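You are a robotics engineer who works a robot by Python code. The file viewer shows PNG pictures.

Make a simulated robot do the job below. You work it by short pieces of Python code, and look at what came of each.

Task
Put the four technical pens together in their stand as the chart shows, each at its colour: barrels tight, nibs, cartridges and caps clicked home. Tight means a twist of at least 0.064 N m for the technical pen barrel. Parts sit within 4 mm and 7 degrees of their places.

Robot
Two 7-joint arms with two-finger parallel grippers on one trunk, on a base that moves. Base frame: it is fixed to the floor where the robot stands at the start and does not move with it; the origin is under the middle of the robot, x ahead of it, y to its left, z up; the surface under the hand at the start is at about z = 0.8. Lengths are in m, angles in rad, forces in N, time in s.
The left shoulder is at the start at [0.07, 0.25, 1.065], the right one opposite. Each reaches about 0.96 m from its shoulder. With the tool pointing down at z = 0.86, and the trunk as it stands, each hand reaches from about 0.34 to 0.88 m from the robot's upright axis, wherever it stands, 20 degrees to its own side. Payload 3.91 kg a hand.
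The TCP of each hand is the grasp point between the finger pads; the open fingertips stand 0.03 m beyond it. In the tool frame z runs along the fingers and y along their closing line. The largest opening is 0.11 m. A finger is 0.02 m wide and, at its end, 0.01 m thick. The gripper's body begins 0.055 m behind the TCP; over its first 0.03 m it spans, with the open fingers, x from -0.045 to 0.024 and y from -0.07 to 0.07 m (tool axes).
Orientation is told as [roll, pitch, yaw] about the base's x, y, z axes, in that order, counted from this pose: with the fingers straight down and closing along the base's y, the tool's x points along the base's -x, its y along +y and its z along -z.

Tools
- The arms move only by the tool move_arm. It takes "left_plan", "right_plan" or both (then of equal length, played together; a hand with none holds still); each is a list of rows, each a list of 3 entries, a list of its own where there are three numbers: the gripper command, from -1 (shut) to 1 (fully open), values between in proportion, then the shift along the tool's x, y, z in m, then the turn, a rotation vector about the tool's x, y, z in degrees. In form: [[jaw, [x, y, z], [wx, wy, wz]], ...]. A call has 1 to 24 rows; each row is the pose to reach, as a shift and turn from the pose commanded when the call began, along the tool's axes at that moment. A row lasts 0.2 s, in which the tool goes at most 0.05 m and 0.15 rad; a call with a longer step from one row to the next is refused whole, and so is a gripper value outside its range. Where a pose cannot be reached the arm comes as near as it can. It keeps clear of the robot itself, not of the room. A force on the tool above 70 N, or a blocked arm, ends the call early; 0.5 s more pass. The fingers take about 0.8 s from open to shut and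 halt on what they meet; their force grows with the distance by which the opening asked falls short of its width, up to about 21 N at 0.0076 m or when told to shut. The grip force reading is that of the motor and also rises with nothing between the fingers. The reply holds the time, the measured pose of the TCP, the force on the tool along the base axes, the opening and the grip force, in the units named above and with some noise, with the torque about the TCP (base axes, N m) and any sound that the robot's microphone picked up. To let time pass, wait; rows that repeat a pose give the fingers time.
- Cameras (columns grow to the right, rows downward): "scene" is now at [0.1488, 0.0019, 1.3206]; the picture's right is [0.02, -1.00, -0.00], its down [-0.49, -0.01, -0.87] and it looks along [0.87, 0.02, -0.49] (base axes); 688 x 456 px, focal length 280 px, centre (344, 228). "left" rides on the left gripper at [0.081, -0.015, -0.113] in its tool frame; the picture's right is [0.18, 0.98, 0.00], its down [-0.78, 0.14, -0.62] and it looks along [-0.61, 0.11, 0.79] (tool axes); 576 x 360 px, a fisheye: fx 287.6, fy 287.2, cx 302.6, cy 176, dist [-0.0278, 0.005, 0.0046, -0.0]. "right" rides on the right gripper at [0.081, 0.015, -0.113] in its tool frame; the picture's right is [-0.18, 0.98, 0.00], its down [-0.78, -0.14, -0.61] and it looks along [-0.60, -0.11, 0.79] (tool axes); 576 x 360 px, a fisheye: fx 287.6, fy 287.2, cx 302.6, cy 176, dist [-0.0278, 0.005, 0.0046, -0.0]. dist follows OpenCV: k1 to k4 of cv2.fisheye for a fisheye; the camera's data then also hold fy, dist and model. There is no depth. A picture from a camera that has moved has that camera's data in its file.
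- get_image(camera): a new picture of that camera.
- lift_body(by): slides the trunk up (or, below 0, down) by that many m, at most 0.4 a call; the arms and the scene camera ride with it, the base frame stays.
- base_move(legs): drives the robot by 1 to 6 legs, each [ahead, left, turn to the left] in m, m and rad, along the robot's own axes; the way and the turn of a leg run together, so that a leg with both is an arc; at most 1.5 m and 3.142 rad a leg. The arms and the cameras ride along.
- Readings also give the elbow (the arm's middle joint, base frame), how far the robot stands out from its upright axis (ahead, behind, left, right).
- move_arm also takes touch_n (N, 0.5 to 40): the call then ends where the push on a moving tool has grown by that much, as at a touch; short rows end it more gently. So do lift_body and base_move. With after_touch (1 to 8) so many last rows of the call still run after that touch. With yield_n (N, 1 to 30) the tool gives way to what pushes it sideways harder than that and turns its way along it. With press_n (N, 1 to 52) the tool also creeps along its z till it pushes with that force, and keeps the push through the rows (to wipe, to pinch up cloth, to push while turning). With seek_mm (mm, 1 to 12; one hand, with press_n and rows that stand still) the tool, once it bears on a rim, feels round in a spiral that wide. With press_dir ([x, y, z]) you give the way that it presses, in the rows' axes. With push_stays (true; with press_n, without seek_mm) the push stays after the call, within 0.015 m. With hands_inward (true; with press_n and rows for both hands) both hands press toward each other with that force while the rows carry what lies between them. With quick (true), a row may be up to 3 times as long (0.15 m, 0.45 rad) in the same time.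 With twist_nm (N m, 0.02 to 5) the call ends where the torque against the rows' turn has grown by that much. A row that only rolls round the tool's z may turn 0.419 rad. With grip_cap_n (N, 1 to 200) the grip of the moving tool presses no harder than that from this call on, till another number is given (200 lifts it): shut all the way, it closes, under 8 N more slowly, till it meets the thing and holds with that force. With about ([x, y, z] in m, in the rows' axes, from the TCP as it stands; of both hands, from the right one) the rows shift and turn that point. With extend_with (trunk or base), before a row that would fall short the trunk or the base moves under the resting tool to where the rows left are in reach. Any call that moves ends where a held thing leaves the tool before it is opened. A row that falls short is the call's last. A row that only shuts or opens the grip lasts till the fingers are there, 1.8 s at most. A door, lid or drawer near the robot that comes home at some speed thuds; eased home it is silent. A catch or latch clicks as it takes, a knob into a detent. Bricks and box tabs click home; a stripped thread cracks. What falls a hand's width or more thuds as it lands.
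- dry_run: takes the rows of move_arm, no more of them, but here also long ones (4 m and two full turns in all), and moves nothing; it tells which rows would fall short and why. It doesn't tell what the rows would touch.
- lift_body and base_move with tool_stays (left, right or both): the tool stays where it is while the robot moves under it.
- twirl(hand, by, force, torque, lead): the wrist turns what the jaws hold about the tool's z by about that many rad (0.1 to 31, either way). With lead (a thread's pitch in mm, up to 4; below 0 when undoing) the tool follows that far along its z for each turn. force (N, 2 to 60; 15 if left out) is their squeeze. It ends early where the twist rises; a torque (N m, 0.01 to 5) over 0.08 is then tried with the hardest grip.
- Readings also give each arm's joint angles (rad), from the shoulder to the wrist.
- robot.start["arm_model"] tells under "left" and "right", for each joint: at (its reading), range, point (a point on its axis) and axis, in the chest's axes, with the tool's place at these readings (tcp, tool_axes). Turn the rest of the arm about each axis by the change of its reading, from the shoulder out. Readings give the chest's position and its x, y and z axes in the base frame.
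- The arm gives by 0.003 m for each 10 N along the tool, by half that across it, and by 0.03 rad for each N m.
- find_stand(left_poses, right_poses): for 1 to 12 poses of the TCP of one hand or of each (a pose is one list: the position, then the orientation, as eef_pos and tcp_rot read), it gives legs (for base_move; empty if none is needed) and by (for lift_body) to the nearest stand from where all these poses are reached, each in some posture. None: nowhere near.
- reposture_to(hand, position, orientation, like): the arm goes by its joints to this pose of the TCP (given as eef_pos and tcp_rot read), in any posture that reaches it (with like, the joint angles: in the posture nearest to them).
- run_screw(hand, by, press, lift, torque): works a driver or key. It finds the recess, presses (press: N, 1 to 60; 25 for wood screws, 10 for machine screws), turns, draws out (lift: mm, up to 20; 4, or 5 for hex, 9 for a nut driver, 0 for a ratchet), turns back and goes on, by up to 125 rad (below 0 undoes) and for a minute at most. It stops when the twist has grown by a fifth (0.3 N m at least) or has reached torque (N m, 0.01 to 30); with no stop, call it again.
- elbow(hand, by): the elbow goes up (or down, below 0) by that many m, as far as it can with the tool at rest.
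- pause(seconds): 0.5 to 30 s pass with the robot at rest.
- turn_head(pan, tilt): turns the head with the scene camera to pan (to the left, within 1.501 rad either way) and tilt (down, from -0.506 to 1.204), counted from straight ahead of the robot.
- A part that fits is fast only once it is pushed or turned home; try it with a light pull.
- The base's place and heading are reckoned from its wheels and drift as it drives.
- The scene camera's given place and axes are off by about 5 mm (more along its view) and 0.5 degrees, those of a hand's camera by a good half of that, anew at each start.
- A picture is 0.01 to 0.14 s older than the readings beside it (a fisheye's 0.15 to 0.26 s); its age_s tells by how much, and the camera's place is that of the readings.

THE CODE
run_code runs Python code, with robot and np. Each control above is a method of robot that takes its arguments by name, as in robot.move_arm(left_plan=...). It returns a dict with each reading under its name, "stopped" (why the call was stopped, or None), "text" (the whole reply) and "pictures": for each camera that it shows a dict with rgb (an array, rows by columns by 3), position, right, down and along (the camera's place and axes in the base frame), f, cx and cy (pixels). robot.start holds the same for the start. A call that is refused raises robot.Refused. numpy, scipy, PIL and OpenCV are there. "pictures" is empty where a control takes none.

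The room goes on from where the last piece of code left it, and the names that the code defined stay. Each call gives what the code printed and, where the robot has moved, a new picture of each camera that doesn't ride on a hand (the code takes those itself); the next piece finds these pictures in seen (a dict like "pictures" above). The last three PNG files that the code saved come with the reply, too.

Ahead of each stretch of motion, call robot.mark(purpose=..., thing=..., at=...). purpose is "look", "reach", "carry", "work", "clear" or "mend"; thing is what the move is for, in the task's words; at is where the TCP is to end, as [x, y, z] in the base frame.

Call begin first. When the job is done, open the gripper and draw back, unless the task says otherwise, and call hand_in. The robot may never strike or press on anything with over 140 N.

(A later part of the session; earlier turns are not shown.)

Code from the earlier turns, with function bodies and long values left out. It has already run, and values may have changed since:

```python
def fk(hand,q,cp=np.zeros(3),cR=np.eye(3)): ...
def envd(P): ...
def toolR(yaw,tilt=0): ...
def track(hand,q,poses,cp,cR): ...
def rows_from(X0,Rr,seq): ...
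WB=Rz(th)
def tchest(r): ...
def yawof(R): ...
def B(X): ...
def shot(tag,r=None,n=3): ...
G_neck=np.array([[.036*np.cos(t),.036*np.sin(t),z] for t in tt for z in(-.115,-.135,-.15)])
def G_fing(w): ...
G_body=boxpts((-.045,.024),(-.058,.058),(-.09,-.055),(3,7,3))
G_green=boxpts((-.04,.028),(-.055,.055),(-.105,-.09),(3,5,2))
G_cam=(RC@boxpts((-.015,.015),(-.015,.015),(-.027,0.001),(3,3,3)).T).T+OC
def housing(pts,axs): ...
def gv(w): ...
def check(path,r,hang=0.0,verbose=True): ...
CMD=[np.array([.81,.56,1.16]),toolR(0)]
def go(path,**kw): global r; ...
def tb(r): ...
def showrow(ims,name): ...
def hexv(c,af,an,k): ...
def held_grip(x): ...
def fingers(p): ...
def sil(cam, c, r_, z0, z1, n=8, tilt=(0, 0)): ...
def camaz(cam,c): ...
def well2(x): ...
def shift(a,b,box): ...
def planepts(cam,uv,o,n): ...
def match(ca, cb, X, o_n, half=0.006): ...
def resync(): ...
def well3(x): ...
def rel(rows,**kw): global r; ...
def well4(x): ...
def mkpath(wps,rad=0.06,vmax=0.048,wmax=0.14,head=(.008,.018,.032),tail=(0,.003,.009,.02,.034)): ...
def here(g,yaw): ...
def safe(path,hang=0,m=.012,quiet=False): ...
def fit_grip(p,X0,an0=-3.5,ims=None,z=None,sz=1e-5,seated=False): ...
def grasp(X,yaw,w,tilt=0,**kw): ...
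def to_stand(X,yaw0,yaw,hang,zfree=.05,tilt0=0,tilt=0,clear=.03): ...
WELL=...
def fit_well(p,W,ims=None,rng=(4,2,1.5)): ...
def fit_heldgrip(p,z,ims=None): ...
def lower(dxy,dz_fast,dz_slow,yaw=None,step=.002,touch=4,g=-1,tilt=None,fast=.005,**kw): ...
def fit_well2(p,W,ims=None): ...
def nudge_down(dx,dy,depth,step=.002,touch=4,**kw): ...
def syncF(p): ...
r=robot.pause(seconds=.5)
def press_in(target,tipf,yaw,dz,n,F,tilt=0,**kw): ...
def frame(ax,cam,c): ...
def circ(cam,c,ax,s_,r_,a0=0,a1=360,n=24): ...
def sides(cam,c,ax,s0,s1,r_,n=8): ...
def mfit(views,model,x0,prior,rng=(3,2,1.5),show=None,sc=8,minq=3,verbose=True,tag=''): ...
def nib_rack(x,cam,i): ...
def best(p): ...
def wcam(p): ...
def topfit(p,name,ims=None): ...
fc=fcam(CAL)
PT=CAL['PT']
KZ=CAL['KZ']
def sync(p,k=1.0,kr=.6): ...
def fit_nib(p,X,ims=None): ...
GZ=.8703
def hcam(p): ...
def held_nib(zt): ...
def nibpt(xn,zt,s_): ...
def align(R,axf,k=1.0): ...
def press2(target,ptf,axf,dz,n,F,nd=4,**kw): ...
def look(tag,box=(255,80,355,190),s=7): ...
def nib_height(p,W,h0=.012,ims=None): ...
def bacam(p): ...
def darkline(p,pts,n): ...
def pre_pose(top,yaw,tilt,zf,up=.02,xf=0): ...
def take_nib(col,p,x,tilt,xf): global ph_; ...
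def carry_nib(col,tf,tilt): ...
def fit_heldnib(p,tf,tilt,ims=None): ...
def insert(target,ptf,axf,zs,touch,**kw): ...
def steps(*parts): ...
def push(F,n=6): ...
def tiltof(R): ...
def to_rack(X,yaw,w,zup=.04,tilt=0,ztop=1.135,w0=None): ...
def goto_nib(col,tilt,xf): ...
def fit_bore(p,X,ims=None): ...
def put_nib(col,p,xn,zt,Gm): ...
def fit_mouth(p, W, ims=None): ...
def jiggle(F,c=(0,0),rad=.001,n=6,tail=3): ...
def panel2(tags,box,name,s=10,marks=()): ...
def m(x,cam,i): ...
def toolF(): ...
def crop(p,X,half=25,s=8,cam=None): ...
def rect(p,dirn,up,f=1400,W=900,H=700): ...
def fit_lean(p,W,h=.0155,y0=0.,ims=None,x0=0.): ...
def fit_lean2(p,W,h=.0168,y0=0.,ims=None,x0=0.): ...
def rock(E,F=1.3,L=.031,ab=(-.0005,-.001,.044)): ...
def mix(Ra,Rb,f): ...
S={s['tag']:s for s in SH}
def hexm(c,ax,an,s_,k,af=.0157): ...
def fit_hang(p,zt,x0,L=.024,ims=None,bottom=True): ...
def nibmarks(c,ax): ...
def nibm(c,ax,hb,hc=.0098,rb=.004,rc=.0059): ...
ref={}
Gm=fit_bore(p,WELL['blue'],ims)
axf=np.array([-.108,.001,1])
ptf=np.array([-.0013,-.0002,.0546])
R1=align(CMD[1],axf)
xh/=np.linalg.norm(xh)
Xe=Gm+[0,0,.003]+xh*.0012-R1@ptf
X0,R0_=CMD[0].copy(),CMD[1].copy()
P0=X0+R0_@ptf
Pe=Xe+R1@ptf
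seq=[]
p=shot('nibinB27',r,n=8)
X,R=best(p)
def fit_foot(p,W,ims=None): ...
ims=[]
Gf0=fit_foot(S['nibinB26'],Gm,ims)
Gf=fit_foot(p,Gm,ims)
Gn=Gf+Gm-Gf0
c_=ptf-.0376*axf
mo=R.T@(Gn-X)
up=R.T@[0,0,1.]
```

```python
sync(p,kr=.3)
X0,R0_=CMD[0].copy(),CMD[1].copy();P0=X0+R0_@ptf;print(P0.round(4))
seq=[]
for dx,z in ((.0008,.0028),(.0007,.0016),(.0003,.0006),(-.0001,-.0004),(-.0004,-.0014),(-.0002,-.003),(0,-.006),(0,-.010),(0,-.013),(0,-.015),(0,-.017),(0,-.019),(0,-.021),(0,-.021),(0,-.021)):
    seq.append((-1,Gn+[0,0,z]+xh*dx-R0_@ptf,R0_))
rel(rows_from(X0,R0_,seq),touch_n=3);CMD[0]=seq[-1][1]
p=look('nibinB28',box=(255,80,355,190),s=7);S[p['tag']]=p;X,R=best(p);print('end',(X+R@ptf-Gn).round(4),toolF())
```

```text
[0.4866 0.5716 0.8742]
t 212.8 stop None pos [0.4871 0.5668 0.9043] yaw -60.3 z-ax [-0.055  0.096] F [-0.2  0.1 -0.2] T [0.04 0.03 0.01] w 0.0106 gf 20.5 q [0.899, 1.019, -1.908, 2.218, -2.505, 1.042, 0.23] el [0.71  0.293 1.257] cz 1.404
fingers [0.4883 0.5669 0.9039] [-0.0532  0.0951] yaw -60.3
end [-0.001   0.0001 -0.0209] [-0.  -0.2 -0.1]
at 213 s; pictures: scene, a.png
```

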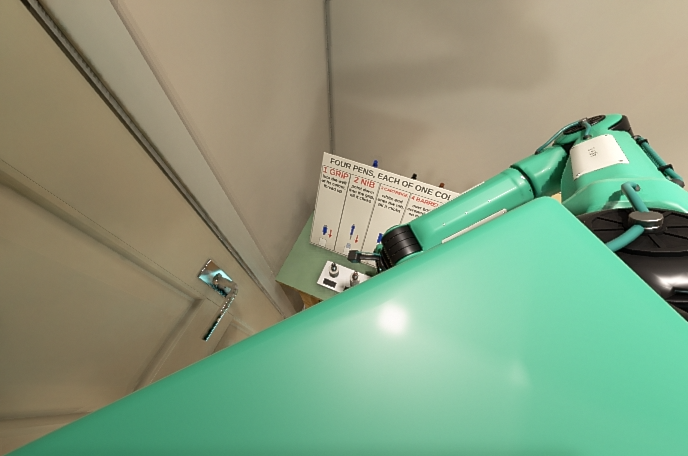

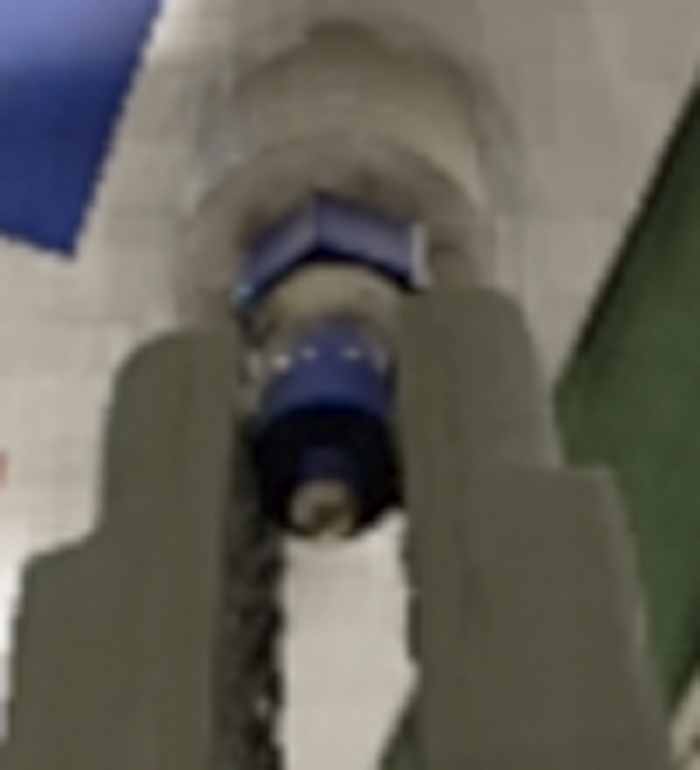

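```python
sync(p,kr=.5)
X0,R0_=CMD[0].copy(),CMD[1].copy();Ru=toolR(-60.5,0)
Xg=np.r_[.4866,.5714,.9055]-Ru@[0,-.0002,0]
robot.mark(purpose="work",thing="blue nib into its grip till it clicks",at=B(Xg-[0,0,.003]))
g=gv(.021)
seq=[(g,X0,R0_),(g,X0,R0_),(g,(X0+Xg)/2,mix(R0_,Ru,.5)),(g,Xg,Ru),(g,Xg,Ru),(g,Xg,Ru)]
rel(rows_from(X0,R0_,seq));CMD[0]=Xg;CMD[1]=Ru
p=look('nibinB29',box=(255,80,355,190),s=7);S[p['tag']]=p
ims=[];x=nib_height(p,WELL['blue'],.011,ims);showrow(ims,'b.png')
```

```text
t 214.4 stop None pos [0.4855 0.5709 0.9056] yaw -60.7 z-ax [0.003 0.003] F [-0.1  0.1  0. ] T [-0.03  0.01 -0.05] w 0.0207 gf 0.0 q [0.916, 0.949, -1.902, 2.211, -2.459, 1.192, 0.267] el [0.709 0.319 1.249] cz 1.404
fingers [0.487  0.5708 0.9061] [0.0045 0.001 ] yaw -60.7
height [486.53 570.26  10.96] +- [0.07 0.06 0.14] err 0.23 44
at 214 s; pictures: scene, a.png, b.png
```

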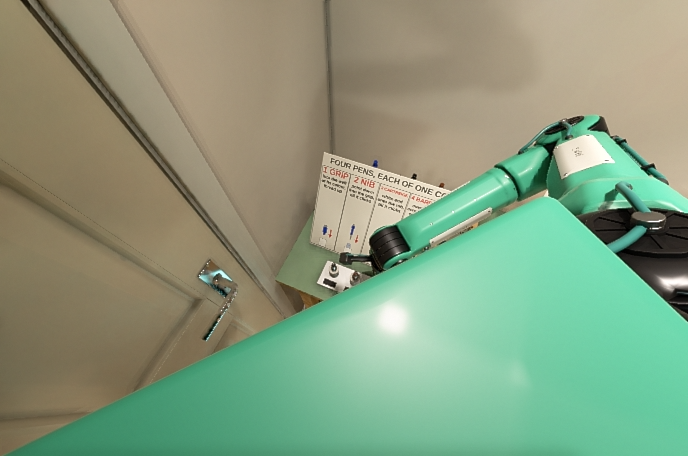

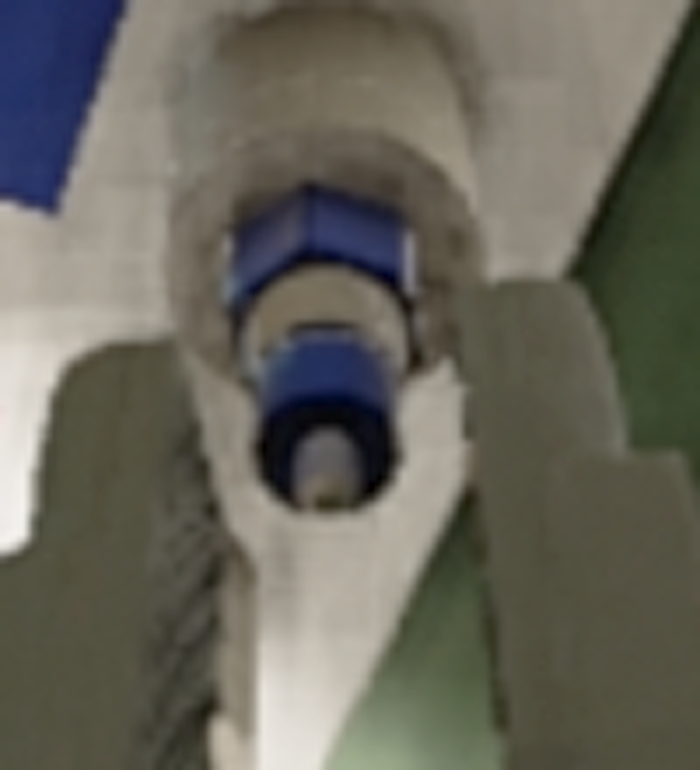

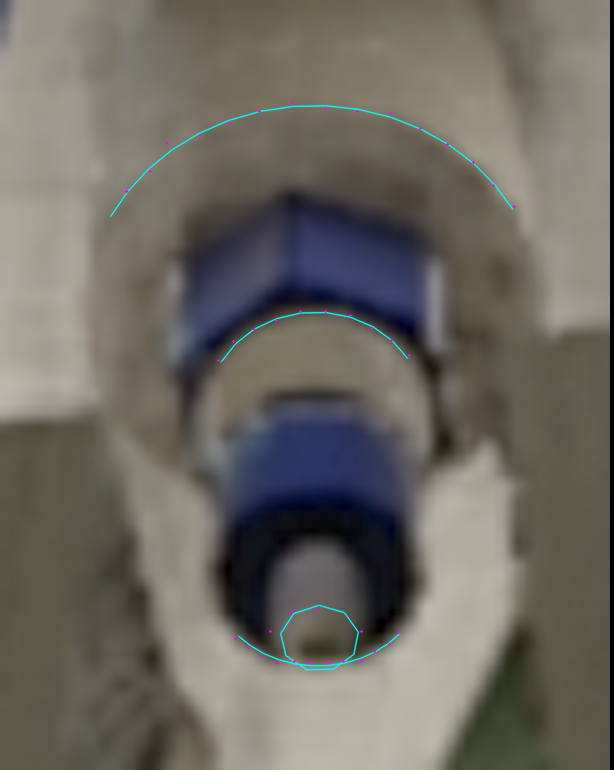

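```python
X0,R0_=CMD[0].copy(),CMD[1].copy();X1=X0+R0_@[0,-.0004,0]
seq=[(-1,X1,R0_),(-1,X1,R0_)]+[(-1,X1-[0,0,z],R0_) for z in (.001,.0025,.004,.0055,.007,.0085,.010)]
rel(rows_from(X0,R0_,seq),touch_n=10);CMD[0]=seq[-1][1]
p=look('nibinB30',box=(255,80,355,190),s=7);S[p['tag']]=p
ims=[];x=nib_height(p,WELL['blue'],.010,ims);showrow(ims,'b.png')
```

```text
t 216.6 stop stopped in row 7 (right hand): the force on the tool changed by as much as was asked; the commanded pose now lies on the row's line, as far along as the tool got pos [0.4861 0.5727 0.9024] yaw -60.7 z-ax [0.002 0.   ] F [0.4 0.1 1.6] T [-0.04 -0.03  0.01] w 0.0106 gf 20.8 q [0.913, 0.948, -1.901, 2.204, -2.457, 1.19, 0.264] el [0.716 0.322 1.248] cz 1.4039
   >> heard: snap
   >> stopped in row 7 (right hand): the force on the tool changed by as much as was asked; the commanded pose now lies on the row's line, as far along as the tool got
fingers [0.486  0.5728 0.9037] [0.0035 0.    ] yaw -60.8
height [485.6  572.81   9.36] +- [0.07 0.08 0.16] err 0.36 43
at 217 s; pictures: scene, a.png, b.png
```

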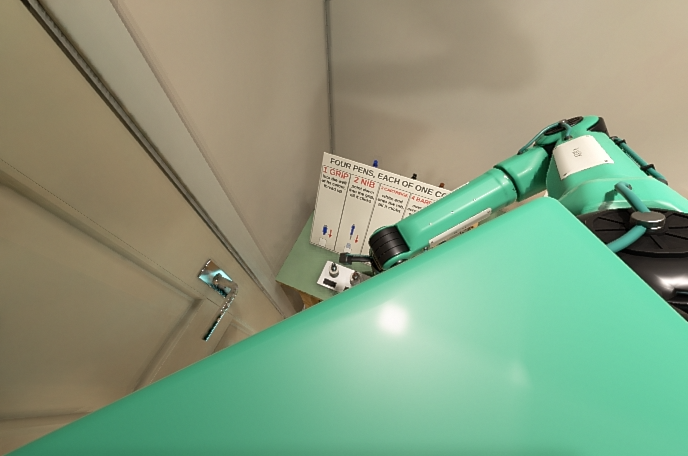

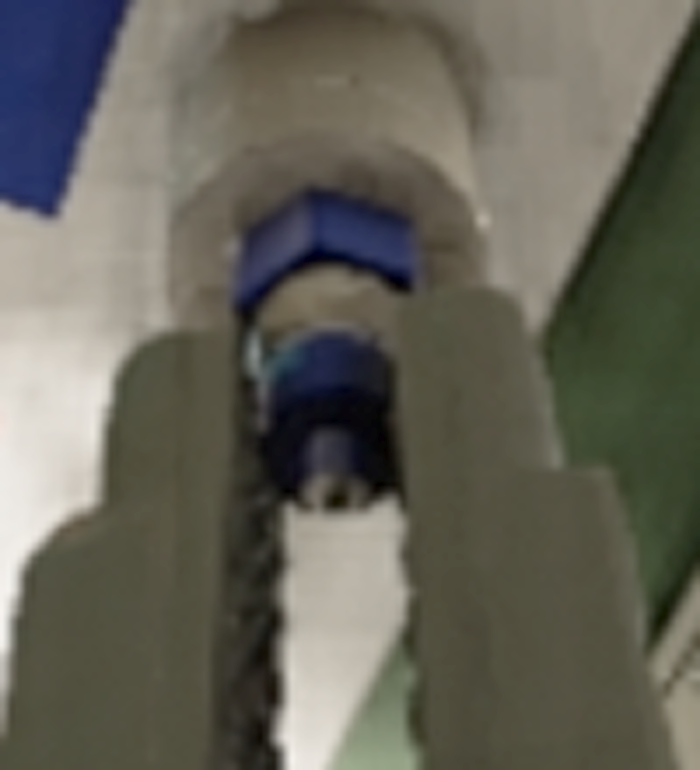

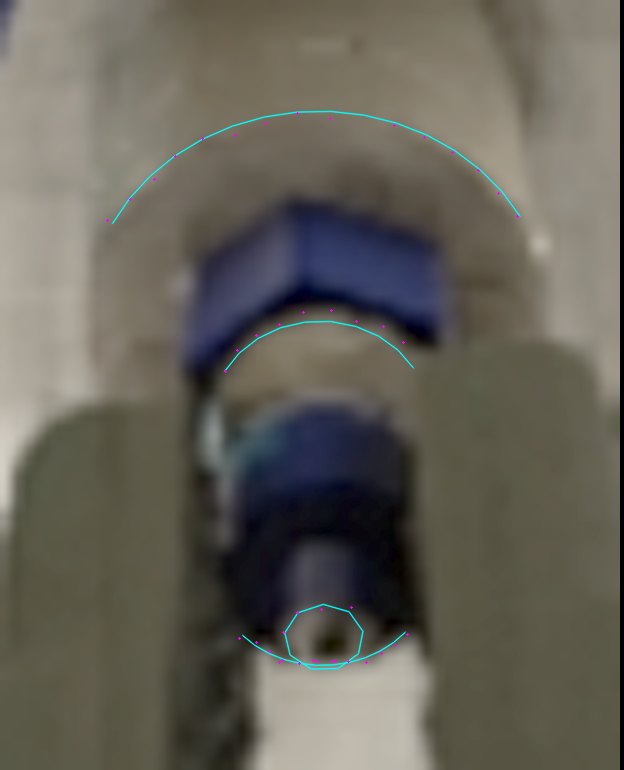

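```python
sync(p)
robot.mark(purpose="clear",thing="blue nib",at=B(CMD[0]+[0,0,.04]))
p,x=goto_nib('red',-2,-.0005);S[p['tag']]=p
```

```text
21 rows {'body': (0.018, 'wall'), 'cam': (0.049, 'chart'), 'wrist': (0.019, 'wall'), 'tip': (0.036, 'chart'), 'arm': (0.044, 'wall')} err 0.0002 qend [ 1.17  0.97 -1.77  1.29 -1.7   0.99 -1.92] el [0.734 0.336 1.307] dq/row 0.24
t 221.5 stop None pos [0.8692 0.6186 0.9162] yaw 0.1 z-ax [ 0.034 -0.002] F [ 0.6  0.  -1. ] T [-0.01  0.01  0.01] w 0.0268 gf 0.1 q [1.162, 0.988, -1.752, 1.314, -1.714, 1.0, -1.909] el [0.732 0.334 1.306] cz 1.4034
[0.8692 0.6189 0.9164] [ 0.0353 -0.0007] [0.8707 0.6194 0.9161]
 [871.02 619.95 871.67  -7.88  11.86   6.02   9.43   4.61   2.3    6.04] +- [ 0.09  0.05  0.01 13.47  3.62  0.05  0.25  0.07  0.05  0.2 ] err 0.24 69
at 222 s; pictures: scene, right.png, a.png
```

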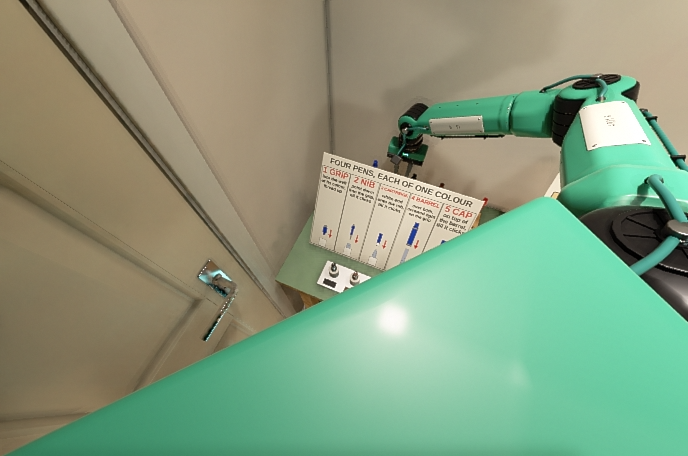

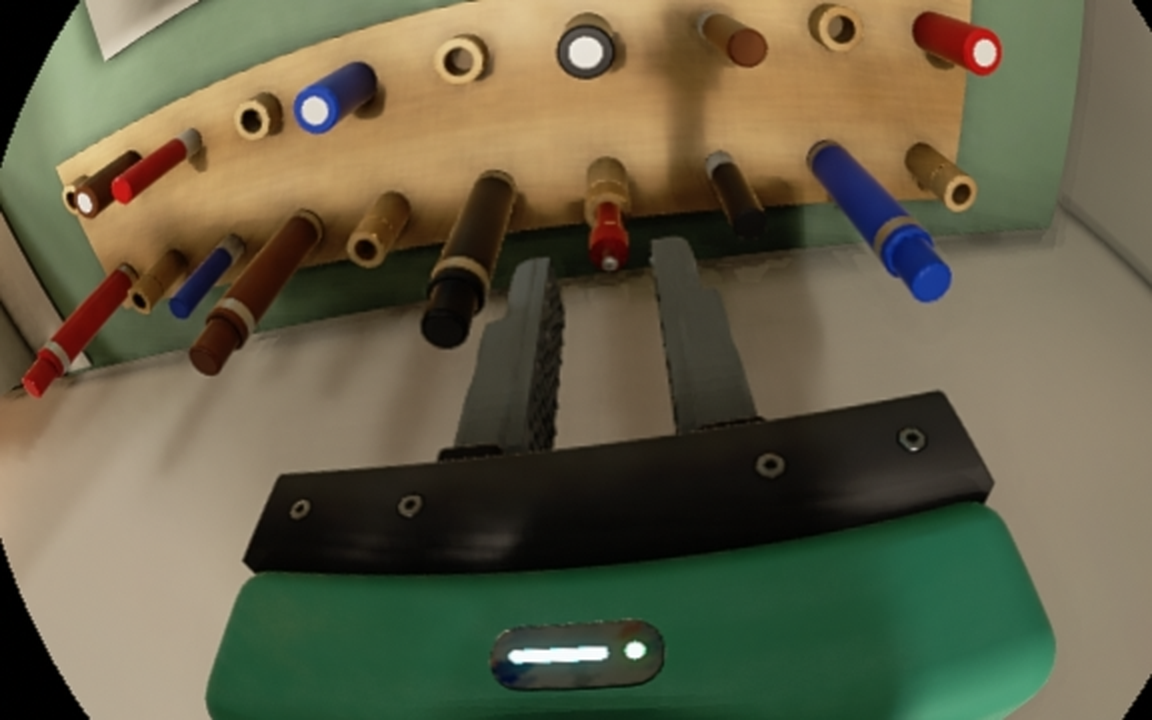

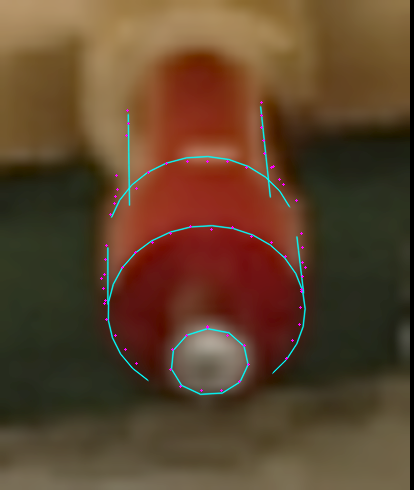

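```python
sync(p);top=np.array([x[0],x[1],KZ['nib']])
grasp(pre_pose(top,0,-2,.0238,up=0,xf=-.0005),0,.026,-2)
assert .009<r['right_gripper_width']<.012
ph_=shot('held_nibred',r);X,R=best(ph_);tf=R.T@(top-X);print('collar top in fingers',tf.round(4),(R.T@[0,0,-1.]).round(3))
p=carry_nib('red',tf,-2);S[p['tag']]=p
ims=[]
xn=mfit([hcam(p)],lambda x,cam,i:nibm([x[0],x[1],tf[2]],[x[2],x[3],1],.0375,.009,x[4],x[5])(cam),[tf[0],0,.035,0,.00395,.00595],[.002,.001,.06,.03,.0003,.0003],rng=(4,3,2,1.5),show=ims,sc=10,tag='nib')
Gm=fit_bore(p,WELL['red'],ims);showrow(ims,'a.png')
```

```text
t 223.1 stop None pos [0.8701 0.6206 0.8948] yaw 0.1 z-ax [ 0.032 -0.002] F [-0.1 -0.1  0.8] T [-0.04 -0.03  0.03] w 0.0107 gf 21.1 q [1.129, 0.953, -1.751, 1.258, -1.707, 0.969, -1.929] el [0.728 0.342 1.292] cz 1.4034
collar top in fingers [ 0.0007 -0.0003  0.0232] [0.033 0.001 0.999]
22 rows {'body': (0.019, 'wall'), 'cam': (0.048, 'chart'), 'wrist': (0.019, 'wall'), 'tip': (0.034, 'chart'), 'arm': (0.045, 'wall')} err 0.0137 qend [ 1.46  0.95 -2.53  2.43 -2.5   1.05  0.54] el [0.745 0.352 1.362] dq/row 1.04
Traceback (most recent call last):
  File "code134", line 5, in <module>
    p=carry_nib('red',tf,-2);S[p['tag']]=p
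  File "code82", line 12, in carry_nib
    go(safe(path,.089))
       ~~~~^^^^^^^^^^^
  File "code50", line 5, in safe
    assert len(path)<=24 and err<.002 and min(v[0] for v in res.values())>=m
           ^^^^^^^^^^^^^^^^^^^^^^^^^^^^^^^^^^^^^^^^^^^^^^^^^^^^^^^^^^^^^^^^^
AssertionError
at 223 s; pictures: scene
```

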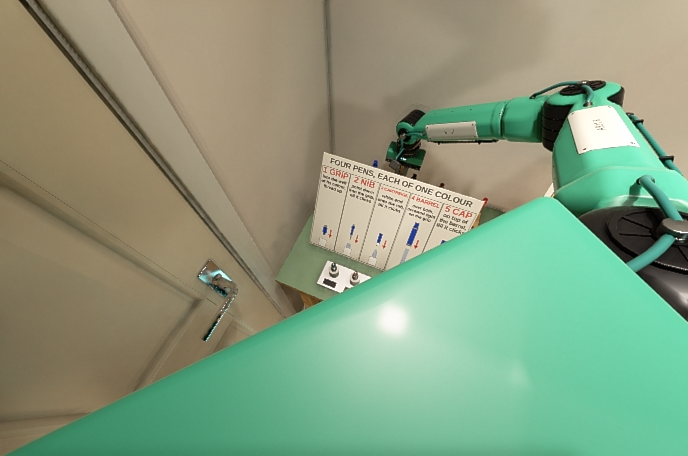

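```python
am=robot.start['arm_model']['right'];print([j['range'] for j in am['joints']] if 'joints' in am else am)
Xt=np.r_[WELL['red'][:2],GZ+.008+.064]-toolR(-60.5,-2)@[tf[0],0,tf[2]]
path=to_stand(Xt,0,-60.5,.089,zfree=.065,clear=.025,tilt0=-2,tilt=-2)
res,o=check(path,r,hang=.089,verbose=False)
for pa,oo in zip(path,o[-len(path):] if len(o)<=len(path)+1 else o[2::3]): print(pa[:5].round(3),oo[0].round(2),round(oo[1],4),oo[2][0].round(3))
```

```text
{'at': [1.38056, 0.85329, -0.97634, 2.17555, -1.41494, 2.01027, -1.82247], 'range': [[-1.15192, 2.96706], [-0.40143, 2.56563], [-2.56563, 2.56563], [0.03491, 2.51327], [-2.86234, 2.86234], [-2.00713, 2.00713], [-3.00197, 3.00197]], 'point': [[0.066, -0.1741, 0.0006], [0.066, -0.2497, 0.0007], [0.1436, -0.3401, -0.014], [0.3388, -0.5402, -0.0393], [0.384, -0.4426, 0.0141], [0.44, -0.2221, 0.1214], [0.4404, -0.2221, 0.0664]], 'axis': [[0.0, -1.0, 0.0003], [-0.1854, -0.0003, -0.9827], [0.6461, -0.7535, -0.1217], [-0.261, -0.368, 0.8924], [0.2227, 0.8766, 0.4266], [-0.9684, 0.2492, -0.0065], [0.0066, -0.0005, -1.0]], 'slides': [False, False, False, False, False, False, False], 'tcp': [0.4412, -0.2221, -0.0686], 'tool_axes': [[-1.0, 0.0002, -0.0066], [0.0002, 1.0, -0.0005], [0.0066, -0.0005, -1.0]]}
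[ 0.87   0.62   0.903  0.    -2.   ] [ 1.14  0.96 -1.75  1.27 -1.71  0.98 -1.92] 0.0 [0.293 0.439 1.404]
[ 0.87   0.62   0.922  0.    -2.   ] [ 1.17  0.98 -1.75  1.31 -1.71  1.01 -1.91] 0.0 [0.293 0.439 1.404]
[ 0.869  0.62   0.955  0.    -2.   ] [ 1.21  1.03 -1.74  1.38 -1.71  1.06 -1.89] 0.0001 [0.293 0.439 1.404]
[ 0.863  0.618  1.     0.    -2.   ] [ 1.28  1.08 -1.72  1.48 -1.71  1.14 -1.86] 0.0 [0.293 0.439 1.404]
[ 0.855  0.616  1.045  0.    -2.   ] [ 1.34  1.13 -1.71  1.57 -1.71  1.22 -1.84] 0.0 [0.293 0.439 1.404]
[ 0.845  0.614  1.09  -0.241 -2.   ] [ 1.41  1.17 -1.68  1.64 -1.69  1.31 -1.81] 0.0 [0.293 0.439 1.404]
[ 0.828  0.608  1.131 -1.704 -2.   ] [ 1.47  1.22 -1.66  1.74 -1.67  1.39 -1.74] 0.0 [0.293 0.439 1.404]
[ 0.799  0.598  1.165 -4.997 -2.   ] [ 1.51  1.27 -1.63  1.86 -1.65  1.46 -1.62] 0.0 [0.293 0.439 1.404]
[  0.76    0.585   1.184 -10.084  -2.   ] [ 1.54  1.32 -1.62  2.   -1.64  1.51 -1.45] 0.0 [0.293 0.439 1.404]
[  0.718   0.57    1.19  -16.531  -2.   ] [ 1.55  1.37 -1.62  2.14 -1.64  1.53 -1.25] 0.0 [0.293 0.439 1.404]
[  0.676   0.555   1.183 -24.014  -2.   ] [ 1.53  1.41 -1.63  2.26 -1.67  1.52 -1.02] 0.0 [0.293 0.439 1.404]
[  0.638   0.542   1.168 -31.632  -2.   ] [ 1.5   1.43 -1.65  2.37 -1.71  1.5  -0.8 ] 0.0 [0.293 0.439 1.404]
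[  0.602   0.53    1.146 -39.245  -2.   ] [ 1.44  1.43 -1.69  2.46 -1.79  1.46 -0.57] 0.0 [0.293 0.439 1.404]
[  0.567   0.52    1.119 -46.336  -2.   ] [ 1.41  1.4  -1.79  2.51 -1.91  1.41 -0.35] 0.0059 [0.293 0.439 1.404]
[  0.536   0.513   1.086 -52.135  -2.   ] [ 1.91  1.2  -2.54  2.51 -2.04  1.14 -0.03] 0.0137 [0.293 0.439 1.404]
[  0.511   0.509   1.049 -56.444  -2.   ] [ 1.74  1.1  -2.54  2.51 -2.23  1.09  0.23] 0.0105 [0.293 0.439 1.404]
[  0.491   0.507   1.008 -59.655  -2.   ] [ 1.6   1.01 -2.55  2.51 -2.4   1.09  0.46] 0.0 [0.293 0.439 1.404]
[  0.486   0.506   0.982 -60.422  -2.   ] [ 1.51  0.97 -2.54  2.46 -2.47  1.07  0.52] 0.0 [0.293 0.439 1.404]
[  0.486   0.506   0.969 -60.5    -2.   ] [ 1.47  0.95 -2.53  2.44 -2.49  1.06  0.53] 0.0 [0.293 0.439 1.404]
[  0.486   0.506   0.966 -60.5    -2.   ] [ 1.46  0.95 -2.53  2.43 -2.5   1.05  0.54] 0.0 [0.293 0.439 1.404]
[  0.486   0.506   0.966 -60.5    -2.   ] [ 1.46  0.95 -2.53  2.43 -2.5   1.05  0.54] 0.0 [0.293 0.439 1.404]
[  0.486   0.506   0.966 -60.5    -2.   ] [ 1.46  0.95 -2.53  2.43 -2.5   1.05  0.54] 0.0 [0.293 0.439 1.404]
at 223 s; pictures: none, as the robot has not moved
```

```python
cp,cR=tchest(r);q=np.array(r['right_joint angles'])
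for q4 in (.3,.5,.7,.9,1.2,2.3,2.4,2.46,2.513):
    qq=q.copy();qq[3]=q4;pts,axs,t,TR=fk('right',qq,cp,cR);print(q4,round(np.linalg.norm(pts[5]-pts[1]),4),end=' | ')
pts,axs,t,TR=fk('right',q,cp,cR);print();print('sh',pts[1].round(3),'wrist',pts[5].round(3),t.round(3))
pl,_,tl,TRl=fk('left',np.array(r['left_joint angles']),cp,cR);print('left',np.array(pl).round(3),tl.round(3),TRl.round(2))
sc=robot.get_image(camera='scene')['pictures']['scene']
for uv in ((203,272),(232,285),(205,338)):
    d=np.array(sc['along'])+(uv[0]-sc['cx'])/sc['f']*np.array(sc['right'])+(uv[1]-sc['cy'])/sc['f']*np.array(sc['down']);d=WB.T@d;o_=WB.T@np.array(sc['position'])
    print(uv,[(o_+d*(l_-o_[1])/d[1]).round(3) for l_ in (.895,.84)])
```

```text
0.3 0.7673 | 0.5 0.756 | 0.7 0.7371 | 0.9 0.7109 | 1.2 0.6583 | 2.3 0.3522 | 2.4 0.3176 | 2.46 0.2965 | 2.513 0.2776 | 
sh [0.349 0.388 1.404] wrist [0.863 0.62  1.088] [0.869 0.62  0.898]
left [[ 0.034  0.673  1.404]
 [-0.022  0.723  1.404]
 [-0.101  0.709  1.315]
 [-0.272  0.681  1.094]
 [-0.197  0.716  1.007]
 [-0.013  0.794  0.855]
 [-0.012  0.794  0.8  ]] [-0.012  0.795  0.665] [[-0.67 -0.74  0.  ]
 [-0.74  0.67  0.  ]
 [-0.    0.   -1.  ]]
(203, 272) [array([0.294, 0.895, 1.101]), array([0.281, 0.84 , 1.187])]
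(232, 285) [array([0.313, 0.895, 0.969]), array([0.297, 0.84 , 1.078])]
(205, 338) [array([0.189, 0.895, 0.944]), array([0.194, 0.84 , 1.057])]
at 223 s; pictures: none, as the robot has not moved
```

```python
def check2(path,q,cp,cR,hang=0.):
    _,_,X,R=fk('right',q,cp,cR);fine=[];prev=np.array(path[0])
    for x in path:
        for u in(1/3,2/3,1): fine.append(prev+(x-prev)*u)
        prev=x
    poses=[(x[:3],toolR(x[3],x[4])) for x in fine];o=track('right',q,poses,cp,cR);res={}
    for (X,R),x in zip(poses,o):
        pts,axs,_,_=fk('right',x[0],cp,cR);u=np.linspace(0,.8,14)[:,None]
        for n,Pp,rr in(('body',np.vstack([G_body,G_green,G_neck])@R.T+X,0),('cam',G_cam@R.T+X,0),('wrist',housing(pts,axs),0),('tip',np.vstack([G_fing(.045),[[0,0,hang]]])@R.T+X,0),('arm',np.vstack([pts[3]+(pts[5]-pts[3])*u,pts[1]+(pts[3]-pts[1])*u]),.05)):
            e=envd(Pp).min(0)-rr;j=e.argmin()
            if n not in res or e[j]<res[n][0]: res[n]=(round(float(e[j]),3),['wall','lwall','chart','sketch'][j][0])
    Q=np.array([x[0] for x in o]);return res,Q,max(x[1] for x in o),o[-1][2][3]
def plan_of(name):
    X=PT[name];front=X[0]<.84
    return (-63.5 if front else 0),(0 if front or X[0]<.866 else (-2 if X[0]<.873 else -4.5))
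def simall(dz,order,ZT={'cart':.002,'barrel':-.018,'cap':.004}):
    keep=[CMD[0].copy(),CMD[1].copy()];cp,cR=tchest(r);cp=cp+[0,0,dz];q=np.array(r['right_joint angles']);CMD[0]=CMD[0]+[0,0,dz]
    def run(path,hang,tag):
        nonlocal q
        res,Q,err,el=check2(path,q,cp,cR,hang);q=Q[-1];CMD[0]=path[-1][:3].copy();CMD[1]=toolR(*path[-1][3:5])
        print('%-14s'%tag,len(path),{k:v for k,v in res.items() if v[0]<.03},'err %.4f'%err,'q4 %.2f-%.2f'%(Q[:,3].min(),Q[:,3].max()),q.round(2),el.round(2),'dq %.2f'%(3*np.abs(np.diff(Q,axis=0))[3:].max()))
    def down(dz_):
        c=np.r_[CMD[0],yawof(CMD[1]),tiltof(CMD[1]),-1];return np.array([c,c-[0,0,dz_/2,0,0,0],c-[0,0,dz_,0,0,0]])
    try:
        run(to_stand(np.r_[WELL['red'][:2],.9655],0,-60.5,.089,zfree=.01,clear=.025,tilt0=-2,tilt=-2),.089,'red nib');run(down(.062),0,'  in')
        for name in order:
            col,k=name.split();yaw,tilt=plan_of(name);zt=ZT[k];L={'cart':.054,'barrel':.0945,'cap':.0397}[k];hang=zt+L
            Xp=pre_pose(PT[name],yaw,tilt,zt,up=.04-zt+.002,xf=-.002 if tilt<-4 else 0)
            run(to_rack(Xp,yaw,.026,zup=.045,tilt=tilt,w0=.028),0,name);run(down(.042-zt),0,'  grasp')
            zb={'cart':.8856,'barrel':.9335,'cap':.956}[k]+.008
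            run(to_stand(np.r_[WELL[col][:2],zb+hang],yaw,-60.5,hang,zfree=.05,clear=.025,tilt0=tilt,tilt=tilt),hang,'  carry')
            run(down({'cart':.014,'barrel':.08,'cap':.024}[k]),0,'  in')
    finally: CMD[0],CMD[1]=keep
order=[c+' '+k for k in('cart','barrel','cap') for c in('black','brown','blue','red')]
print(list(PT.keys()))
simall(.06,order)
```

```text
['black barrel', 'black cap', 'black cart', 'black grip', 'black nib', 'blue barrel', 'blue cap', 'blue cart', 'blue grip', 'blue nib', 'brown barrel', 'brown cap', 'brown cart', 'brown grip', 'brown nib', 'chartTR', 'chartfoot', 'rackBL', 'rackFR', 'red barrel', 'red cap', 'red cart', 'red grip', 'red nib', 'tableBL']
red nib        20 {'body': (0.02, 'w'), 'wrist': (0.02, 'w')} err 0.0002 q4 1.27-2.47 [ 0.87  1.08 -1.96  2.28 -2.56  1.17  0.26] [0.71 0.27 1.33] dq 0.26
  in           3 {} err 0.0002 q4 2.12-2.28 [ 0.79  1.   -1.98  2.12 -2.62  1.08  0.28] [0.7  0.29 1.3 ] dq 0.09
black cart     22 {'body': (0.019, 'w'), 'wrist': (0.026, 'w')} err 0.0002 q4 1.04-2.33 [ 1.09  0.77 -1.81  1.04 -1.69  0.88 -1.92] [0.72 0.41 1.32] dq 0.22
  grasp        3 {'body': (0.019, 'w'), 'wrist': (0.026, 'w')} err 0.0001 q4 0.91-1.04 [ 1.02  0.7  -1.79  0.91 -1.66  0.83 -1.99] [0.71 0.43 1.29] dq 0.08
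  carry        21 {'body': (0.019, 'w'), 'wrist': (0.026, 'w')} err 0.0002 q4 0.93-2.08 [ 1.03  0.61 -1.87  1.9  -2.21  1.27  0.23] [0.7  0.46 1.29] dq 0.26
  in           3 {} err 0.0000 q4 1.87-1.90 [ 1.02  0.6  -1.88  1.87 -2.22  1.25  0.22] [0.7  0.46 1.28] dq 0.02
brown cart     20 {} err 0.0002 q4 1.20-2.05 [ 1.05  0.81 -1.74  1.2  -1.74  0.93 -0.72] [0.72 0.39 1.32] dq 0.12
  grasp        3 {} err 0.0001 q4 1.07-1.20 [ 0.99  0.74 -1.74  1.07 -1.72  0.88 -0.78] [0.71 0.41 1.29] dq 0.07
  carry        20 {} err 0.0002 q4 1.10-2.22 [ 0.98  0.79 -1.9   2.06 -2.35  1.18  0.25] [0.71 0.39 1.29] dq 0.14
  in           3 {} err 0.0000 q4 2.03-2.06 [ 0.96  0.78 -1.9   2.03 -2.36  1.16  0.25] [0.71 0.39 1.29] dq 0.02
blue cart      21 {'body': (0.026, 'w'), 'wrist': (0.021, 'w')} err 0.0002 q4 1.31-2.26 [ 1.09  1.19 -1.99  1.31 -1.53  0.69 -2.15] [0.72 0.25 1.38] dq 0.28
  grasp        3 {'body': (0.026, 'w'), 'wrist': (0.02, 'w')} err 0.0001 q4 1.20-1.31 [ 1.01  1.11 -1.99  1.2  -1.47  0.62 -2.21] [0.72 0.27 1.35] dq 0.06
  carry        21 {'body': (0.026, 'w'), 'wrist': (0.02, 'w')} err 0.0002 q4 1.22-2.36 [ 0.96  0.92 -1.98  2.17 -2.46  1.13  0.29] [0.71 0.33 1.31] dq 0.30
  in           3 {} err 0.0000 q4 2.13-2.17 [ 0.94  0.91 -1.99  2.13 -2.48  1.11  0.29] [0.71 0.34 1.3 ] dq 0.02
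red cart       20 {} err 0.0002 q4 1.51-2.33 [ 1.08  1.24 -2.01  1.51 -1.74  0.67 -0.81] [0.71 0.23 1.39] dq 0.15
  grasp        3 {} err 0.0001 q4 1.40-1.51 [ 1.01  1.16 -2.02  1.4  -1.7   0.59 -0.83] [0.71 0.26 1.36] dq 0.06
  carry        21 {} err 0.0002 q4 1.42-2.43 [ 0.93  1.06 -2.07  2.24 -2.59  1.08  0.31] [0.71 0.28 1.33] dq 0.16
  in           3 {} err 0.0000 q4 2.21-2.24 [ 0.91  1.04 -2.07  2.21 -2.61  1.06  0.31] [0.71 0.29 1.32] dq 0.02
black barrel   20 {'body': (0.019, 'w'), 'wrist': (0.02, 'w')} err 0.0002 q4 1.29-2.37 [ 1.21  1.01 -1.96  1.29 -1.62  0.84 -1.95] [0.73 0.32 1.38] dq 0.24
  grasp        3 {'body': (0.019, 'w'), 'wrist': (0.02, 'w')} err 0.0002 q4 1.13-1.29 [ 1.1   0.91 -1.95  1.13 -1.57  0.75 -2.01] [0.73 0.35 1.34] dq 0.09
  carry        21 {'body': (0.019, 'w'), 'wrist': (0.02, 'w')} err 0.0001 q4 1.15-2.14 [ 1.22  0.66 -1.93  2.06 -2.11  1.26  0.3 ] [0.72 0.46 1.34] dq 0.26
  in           3 {} err 0.0000 q4 1.89-2.06 [ 1.1   0.6  -1.98  1.89 -2.21  1.15  0.27] [0.71 0.47 1.3 ] dq 0.09
brown barrel   21 {'body': (0.023, 'w'), 'wrist': (0.019, 'w')} err 0.0001 q4 1.38-2.15 [ 1.26  1.17 -2.09  1.38 -1.55  0.76 -2.07] [0.73 0.27 1.4 ] dq 0.27
  grasp        3 {'body': (0.023, 'w'), 'wrist': (0.018, 'w')} err 0.0002 q4 1.23-1.38 [ 1.13  1.06 -2.08  1.23 -1.47  0.66 -2.13] [0.73 0.3  1.37] dq 0.09
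  carry        21 {'body': (0.023, 'w'), 'wrist': (0.018, 'w')} err 0.0001 q4 1.25-2.30 [ 1.21  0.81 -2.02  2.21 -2.23  1.2   0.34] [0.73 0.4  1.35] dq 0.28
  in           3 {} err 0.0000 q4 2.03-2.21 [ 1.09  0.74 -2.06  2.03 -2.34  1.08  0.33] [0.72 0.41 1.31] dq 0.10
blue barrel    20 {'body': (0.015, 'w'), 'wrist': (0.021, 'w')} err 0.0002 q4 1.02-2.17 [ 1.24  0.7  -1.97  1.02 -1.56  0.89 -1.91] [0.73 0.45 1.36] dq 0.24
  grasp        3 {'body': (0.015, 'w'), 'wrist': (0.021, 'w')} err 0.0002 q4 0.83-1.02 [ 1.13  0.6  -1.94  0.83 -1.51  0.83 -2.  ] [0.71 0.47 1.31] dq 0.11
  carry        21 {'body': (0.015, 'w'), 'wrist': (0.021, 'w')} err 0.0002 q4 0.86-2.39 [ 1.22  0.89 -2.12  2.31 -2.31  1.25  0.38] [0.74 0.37 1.36] dq 0.26
  in           3 {} err 0.0000 q4 2.12-2.31 [ 1.09  0.82 -2.15  2.12 -2.42  1.13  0.39] [0.72 0.38 1.32] dq 0.10
red barrel     21 {'wrist': (0.024, 'w')} err 0.0001 q4 1.43-2.36 [ 1.4   1.36 -2.37  1.43 -1.43  0.62 -2.3 ] [0.7  0.2  1.43] dq 0.32
  grasp        3 {'wrist': (0.024, 'w')} err 0.0000 q4 1.28-1.43 [ 1.22  1.23 -2.35  1.28 -1.25  0.48 -2.39] [0.71 0.24 1.4 ] dq 0.10
  carry        21 {'wrist': (0.024, 'w')} err 0.0001 q4 1.30-2.51 [ 1.26  1.08 -2.31  2.41 -2.51  1.1   0.39] [0.73 0.3  1.39] dq 0.35
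  in           3 {} err 0.0000 q4 2.21-2.41 [ 1.11  0.97 -2.31  2.21 -2.62  0.99  0.45] [0.73 0.33 1.35] dq 0.10
black cap      20 {} err 0.0002 q4 1.25-2.37 [ 1.23  0.83 -2.16  1.25 -1.55  0.71 -0.71] [0.74 0.39 1.36] dq 0.17
  grasp        3 {} err 0.0001 q4 1.14-1.25 [ 1.15  0.77 -2.14  1.14 -1.5   0.67 -0.77] [0.73 0.41 1.33] dq 0.06
  carry        20 {} err 0.0002 q4 1.16-2.11 [ 1.39  0.59 -2.17  2.05 -2.09  1.05  0.4 ] [0.73 0.5  1.39] dq 0.13
  in           3 {} err 0.0000 q4 2.00-2.05 [ 1.34  0.57 -2.18  2.   -2.12  1.02  0.4 ] [0.72 0.5  1.38] dq 0.02
brown cap      21 {} err 0.0002 q4 1.49-2.20 [ 1.34  1.19 -2.48  1.49 -1.59  0.45 -0.85] [0.72 0.25 1.41] dq 0.17
  grasp        3 {} err 0.0001 q4 1.38-1.49 [ 1.22  1.11 -2.46  1.38 -1.5   0.37 -0.9 ] [0.73 0.28 1.39] dq 0.06
  carry        21 {} err 0.0001 q4 1.40-2.27 [ 1.38  0.71 -2.25  2.19 -2.22  1.05  0.46] [0.74 0.45 1.39] dq 0.17
  in           3 {} err 0.0000 q4 2.14-2.19 [ 1.34  0.69 -2.26  2.14 -2.26  1.02  0.46] [0.73 0.45 1.38] dq 0.03
blue cap       20 {} err 0.0002 q4 1.39-2.25 [ 1.31  0.97 -2.34  1.39 -1.57  0.58 -0.72] [0.74 0.34 1.39] dq 0.16
  grasp        3 {} err 0.0001 q4 1.28-1.39 [ 1.21  0.91 -2.31  1.28 -1.51  0.53 -0.76] [0.73 0.36 1.36] dq 0.06
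  carry        19 {} err 0.0002 q4 1.31-2.38 [ 1.36  0.85 -2.33  2.3  -2.38  1.05  0.48] [0.74 0.39 1.39] dq 0.19
  in           3 {} err 0.0000 q4 2.25-2.30 [ 1.31  0.83 -2.33  2.25 -2.41  1.03  0.49] [0.74 0.39 1.38] dq 0.03
red cap        21 {'cam': (0.024, 'l')} err 0.0002 q4 0.88-2.33 [ 1.2   0.52 -2.09  0.88 -1.36  0.83 -0.83] [0.7  0.51 1.33] dq 0.16
  grasp        3 {'cam': (0.024, 'l')} err 0.0001 q4 0.71-0.88 [ 1.11  0.45 -2.05  0.71 -1.32  0.81 -0.92] [0.68 0.52 1.29] dq 0.09
  carry        21 {'cam': (0.024, 'l')} err 0.0002 q4 0.75-2.46 [ 1.32  1.02 -2.4   2.39 -2.54  1.05  0.45] [0.74 0.32 1.39] dq 0.17
  in           3 {} err 0.0000 q4 2.33-2.39 [ 1.26  0.99 -2.4   2.33 -2.57  1.02  0.47] [0.74 0.33 1.38] dq 0.03
at 223 s; pictures: none, as the robot has not moved
```

```python
robot.mark(purpose="carry",thing="red nib",at=B([*WELL['red'][:2],GZ+.033]))
z0=r['chest position'][2]
r=robot.lift_body(by=.06);tb(r);print(r['left_eef_pos'],r['left_wrist_force'])
CMD[0]=CMD[0]+[0,0,r['chest position'][2]-z0]
Xt=np.r_[WELL['red'][:2],GZ+.008+.062]-toolR(-60.5,-2)@[tf[0],0,tf[2]]
path=to_stand(Xt,0,-60.5,.086,zfree=.015,clear=.025,tilt0=-2,tilt=-2)
go(safe(path,.086))
p=shot('pre_nibinred',r,n=6);S[p['tag']]=p;print(best(p)[0].round(4),best(p)[1][:2,2].round(4),Xt.round(4))
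ims=[]
xn=mfit([hcam(p)],lambda x,cam,i:nibm([x[0],x[1],tf[2]],[x[2],x[3],1],.0375,.009,x[4],x[5])(cam),[tf[0],0,.035,0,.00395,.00595],[.002,.001,.06,.03,.0003,.0003],rng=(4,3,2,1.5),show=ims,sc=10,tag='nib')
Gm=fit_bore(p,WELL['red'],ims);showrow(ims,'a.png')
```

```text
t 224.4 stop None pos [0.8701 0.6201 0.9537] yaw 0.1 z-ax [ 0.032 -0.004] F [ 0.3 -0.4 -0.1] T [-0.01  0.01 -0.01] w 0.0107 gf 20.7 q [1.136, 0.951, -1.77, 1.257, -1.7, 0.96, -1.927] el [0.732 0.344 1.357] cz 1.465
[0.4079, 0.6815, 0.7244] [-0.1, -0.6, 0.0]
20 rows {'body': (0.019, 'wall'), 'cam': (0.051, 'chart'), 'wrist': (0.02, 'wall'), 'tip': (0.033, 'chart'), 'arm': (0.045, 'wall')} err 0.0002 qend [ 0.87  1.07 -1.98  2.27 -2.56  1.17  0.27] el [0.708 0.274 1.325] dq/row 0.25
t 228.5 stop None pos [0.4875 0.5055 0.961 ] yaw -60.5 z-ax [ 0.016 -0.029] F [ 0.1  0.1 -0.5] T [-0.   -0.01  0.02] w 0.0107 gf 21.0 q [0.871, 1.075, -1.97, 2.272, -2.566, 1.159, 0.265] el [0.705 0.273 1.324] cz 1.4643
[0.489  0.5064 0.9611] [ 0.017  -0.0292] [0.4856 0.5063 0.9635]
nib [ 0.06 -0.41 39.9  28.73  3.81  5.94] +- [0.06 0.09 4.46 3.65 0.06 0.05] err 0.28 60
bore [486.32 506.36   4.36] +- [0.06 0.06 0.05] err 0.15 48
at 229 s; pictures: scene, a.png
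```

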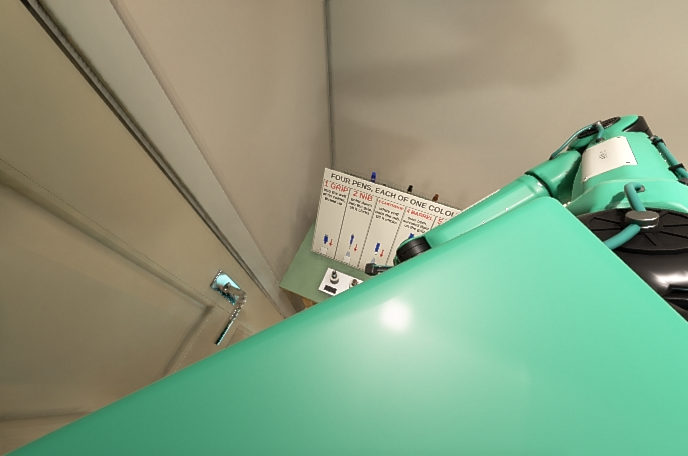

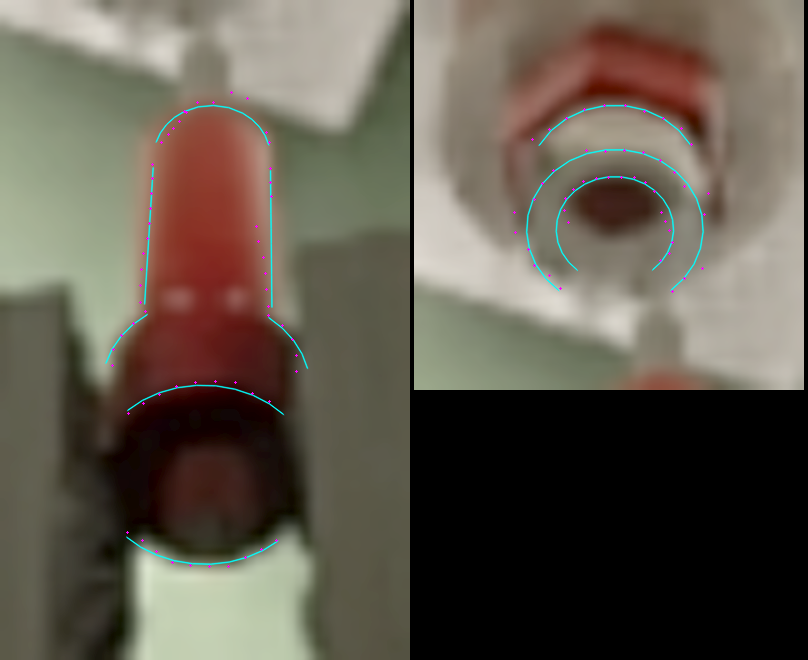

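```python
sync(p,kr=.7)
axf=np.array([.037,.008,1]);ptf=np.array([.0015,.0001,tf[2]+.0375])
def hover(target,ptf,axf,gap,dx=0.,fs=((.6,.05),(1,.22),(1,.55),(1,.85),(1,1),(1,1),(1,1))):
    R1=align(CMD[1],axf);xh=R1@[1,0,0];xh[2]=0;xh/=np.linalg.norm(xh)
    X0,R0_=CMD[0].copy(),CMD[1].copy();P0=X0+R0_@ptf;Pe=np.array(target)+[0,0,gap]+xh*dx;seq=[]
    for f,fz in fs:
        Rf=mix(R0_,R1,f);seq.append((-1,P0+(Pe-P0)*[f,f,fz]-Rf@ptf,Rf))
    rel(rows_from(X0,R0_,seq));CMD[0]=seq[-1][1];CMD[1]=R1;return xh
robot.mark(purpose="work",thing="red nib into its grip till it clicks",at=B([*WELL['red'][:2],.9025]))
xh=hover(Gm,ptf,axf,.003,.0004)
p0=p;p=shot('nibinR',r,n=8);S[p['tag']]=p;X,R=best(p);print((X+R@ptf).round(4),(R@axf).round(3),toolF())
ims=[];Gf0=fit_foot(p0,Gm,ims);Gf=fit_foot(p,Gm,ims)
Gn=Gf+Gm-Gf0;print('mouth',Gn.round(4),'end-mouth in tool axes',(R.T@(X+R@ptf-Gn)).round(4))
c_=ptf-.0375*axf;mo=R.T@(Gn-X);up=R.T@[0,0,1.]
panel2([p],(280,88,330,162),'a.png',12)
panel2([p],(280,88,330,162),'b.png',12,marks=[m[0] for m in nibm(c_,axf,.0375,.009)(fc)]+[circ(fc,mo,up,0,.0045)[0],circ(fc,mo,up,0,.0066)[0]])
```

```text
t 230.0 stop None pos [0.4836 0.5069 0.9337] yaw -60.5 z-ax [ 0.005 -0.036] F [-0.2  0.3 -0.3] T [-0.    0.02 -0.01] w 0.0107 gf 20.7 q [0.829, 1.035, -1.97, 2.199, -2.585, 1.119, 0.271] el [0.704 0.28  1.31 ] cz 1.4643
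[0.4849 0.5064 0.8726] [-0.004  0.001 -1.001] [0.  0.2 0.2]
foot [486.31 506.35] +- [0.11 0.09] err 0.08 16
foot [485.31 506.26] +- [0.09 0.08] err 0.10 16
mouth [0.4853 0.5063 0.8703] end-mouth in tool axes [ 0.0003 -0.0004 -0.0023]
at 230 s; pictures: scene, a.png, b.png
```

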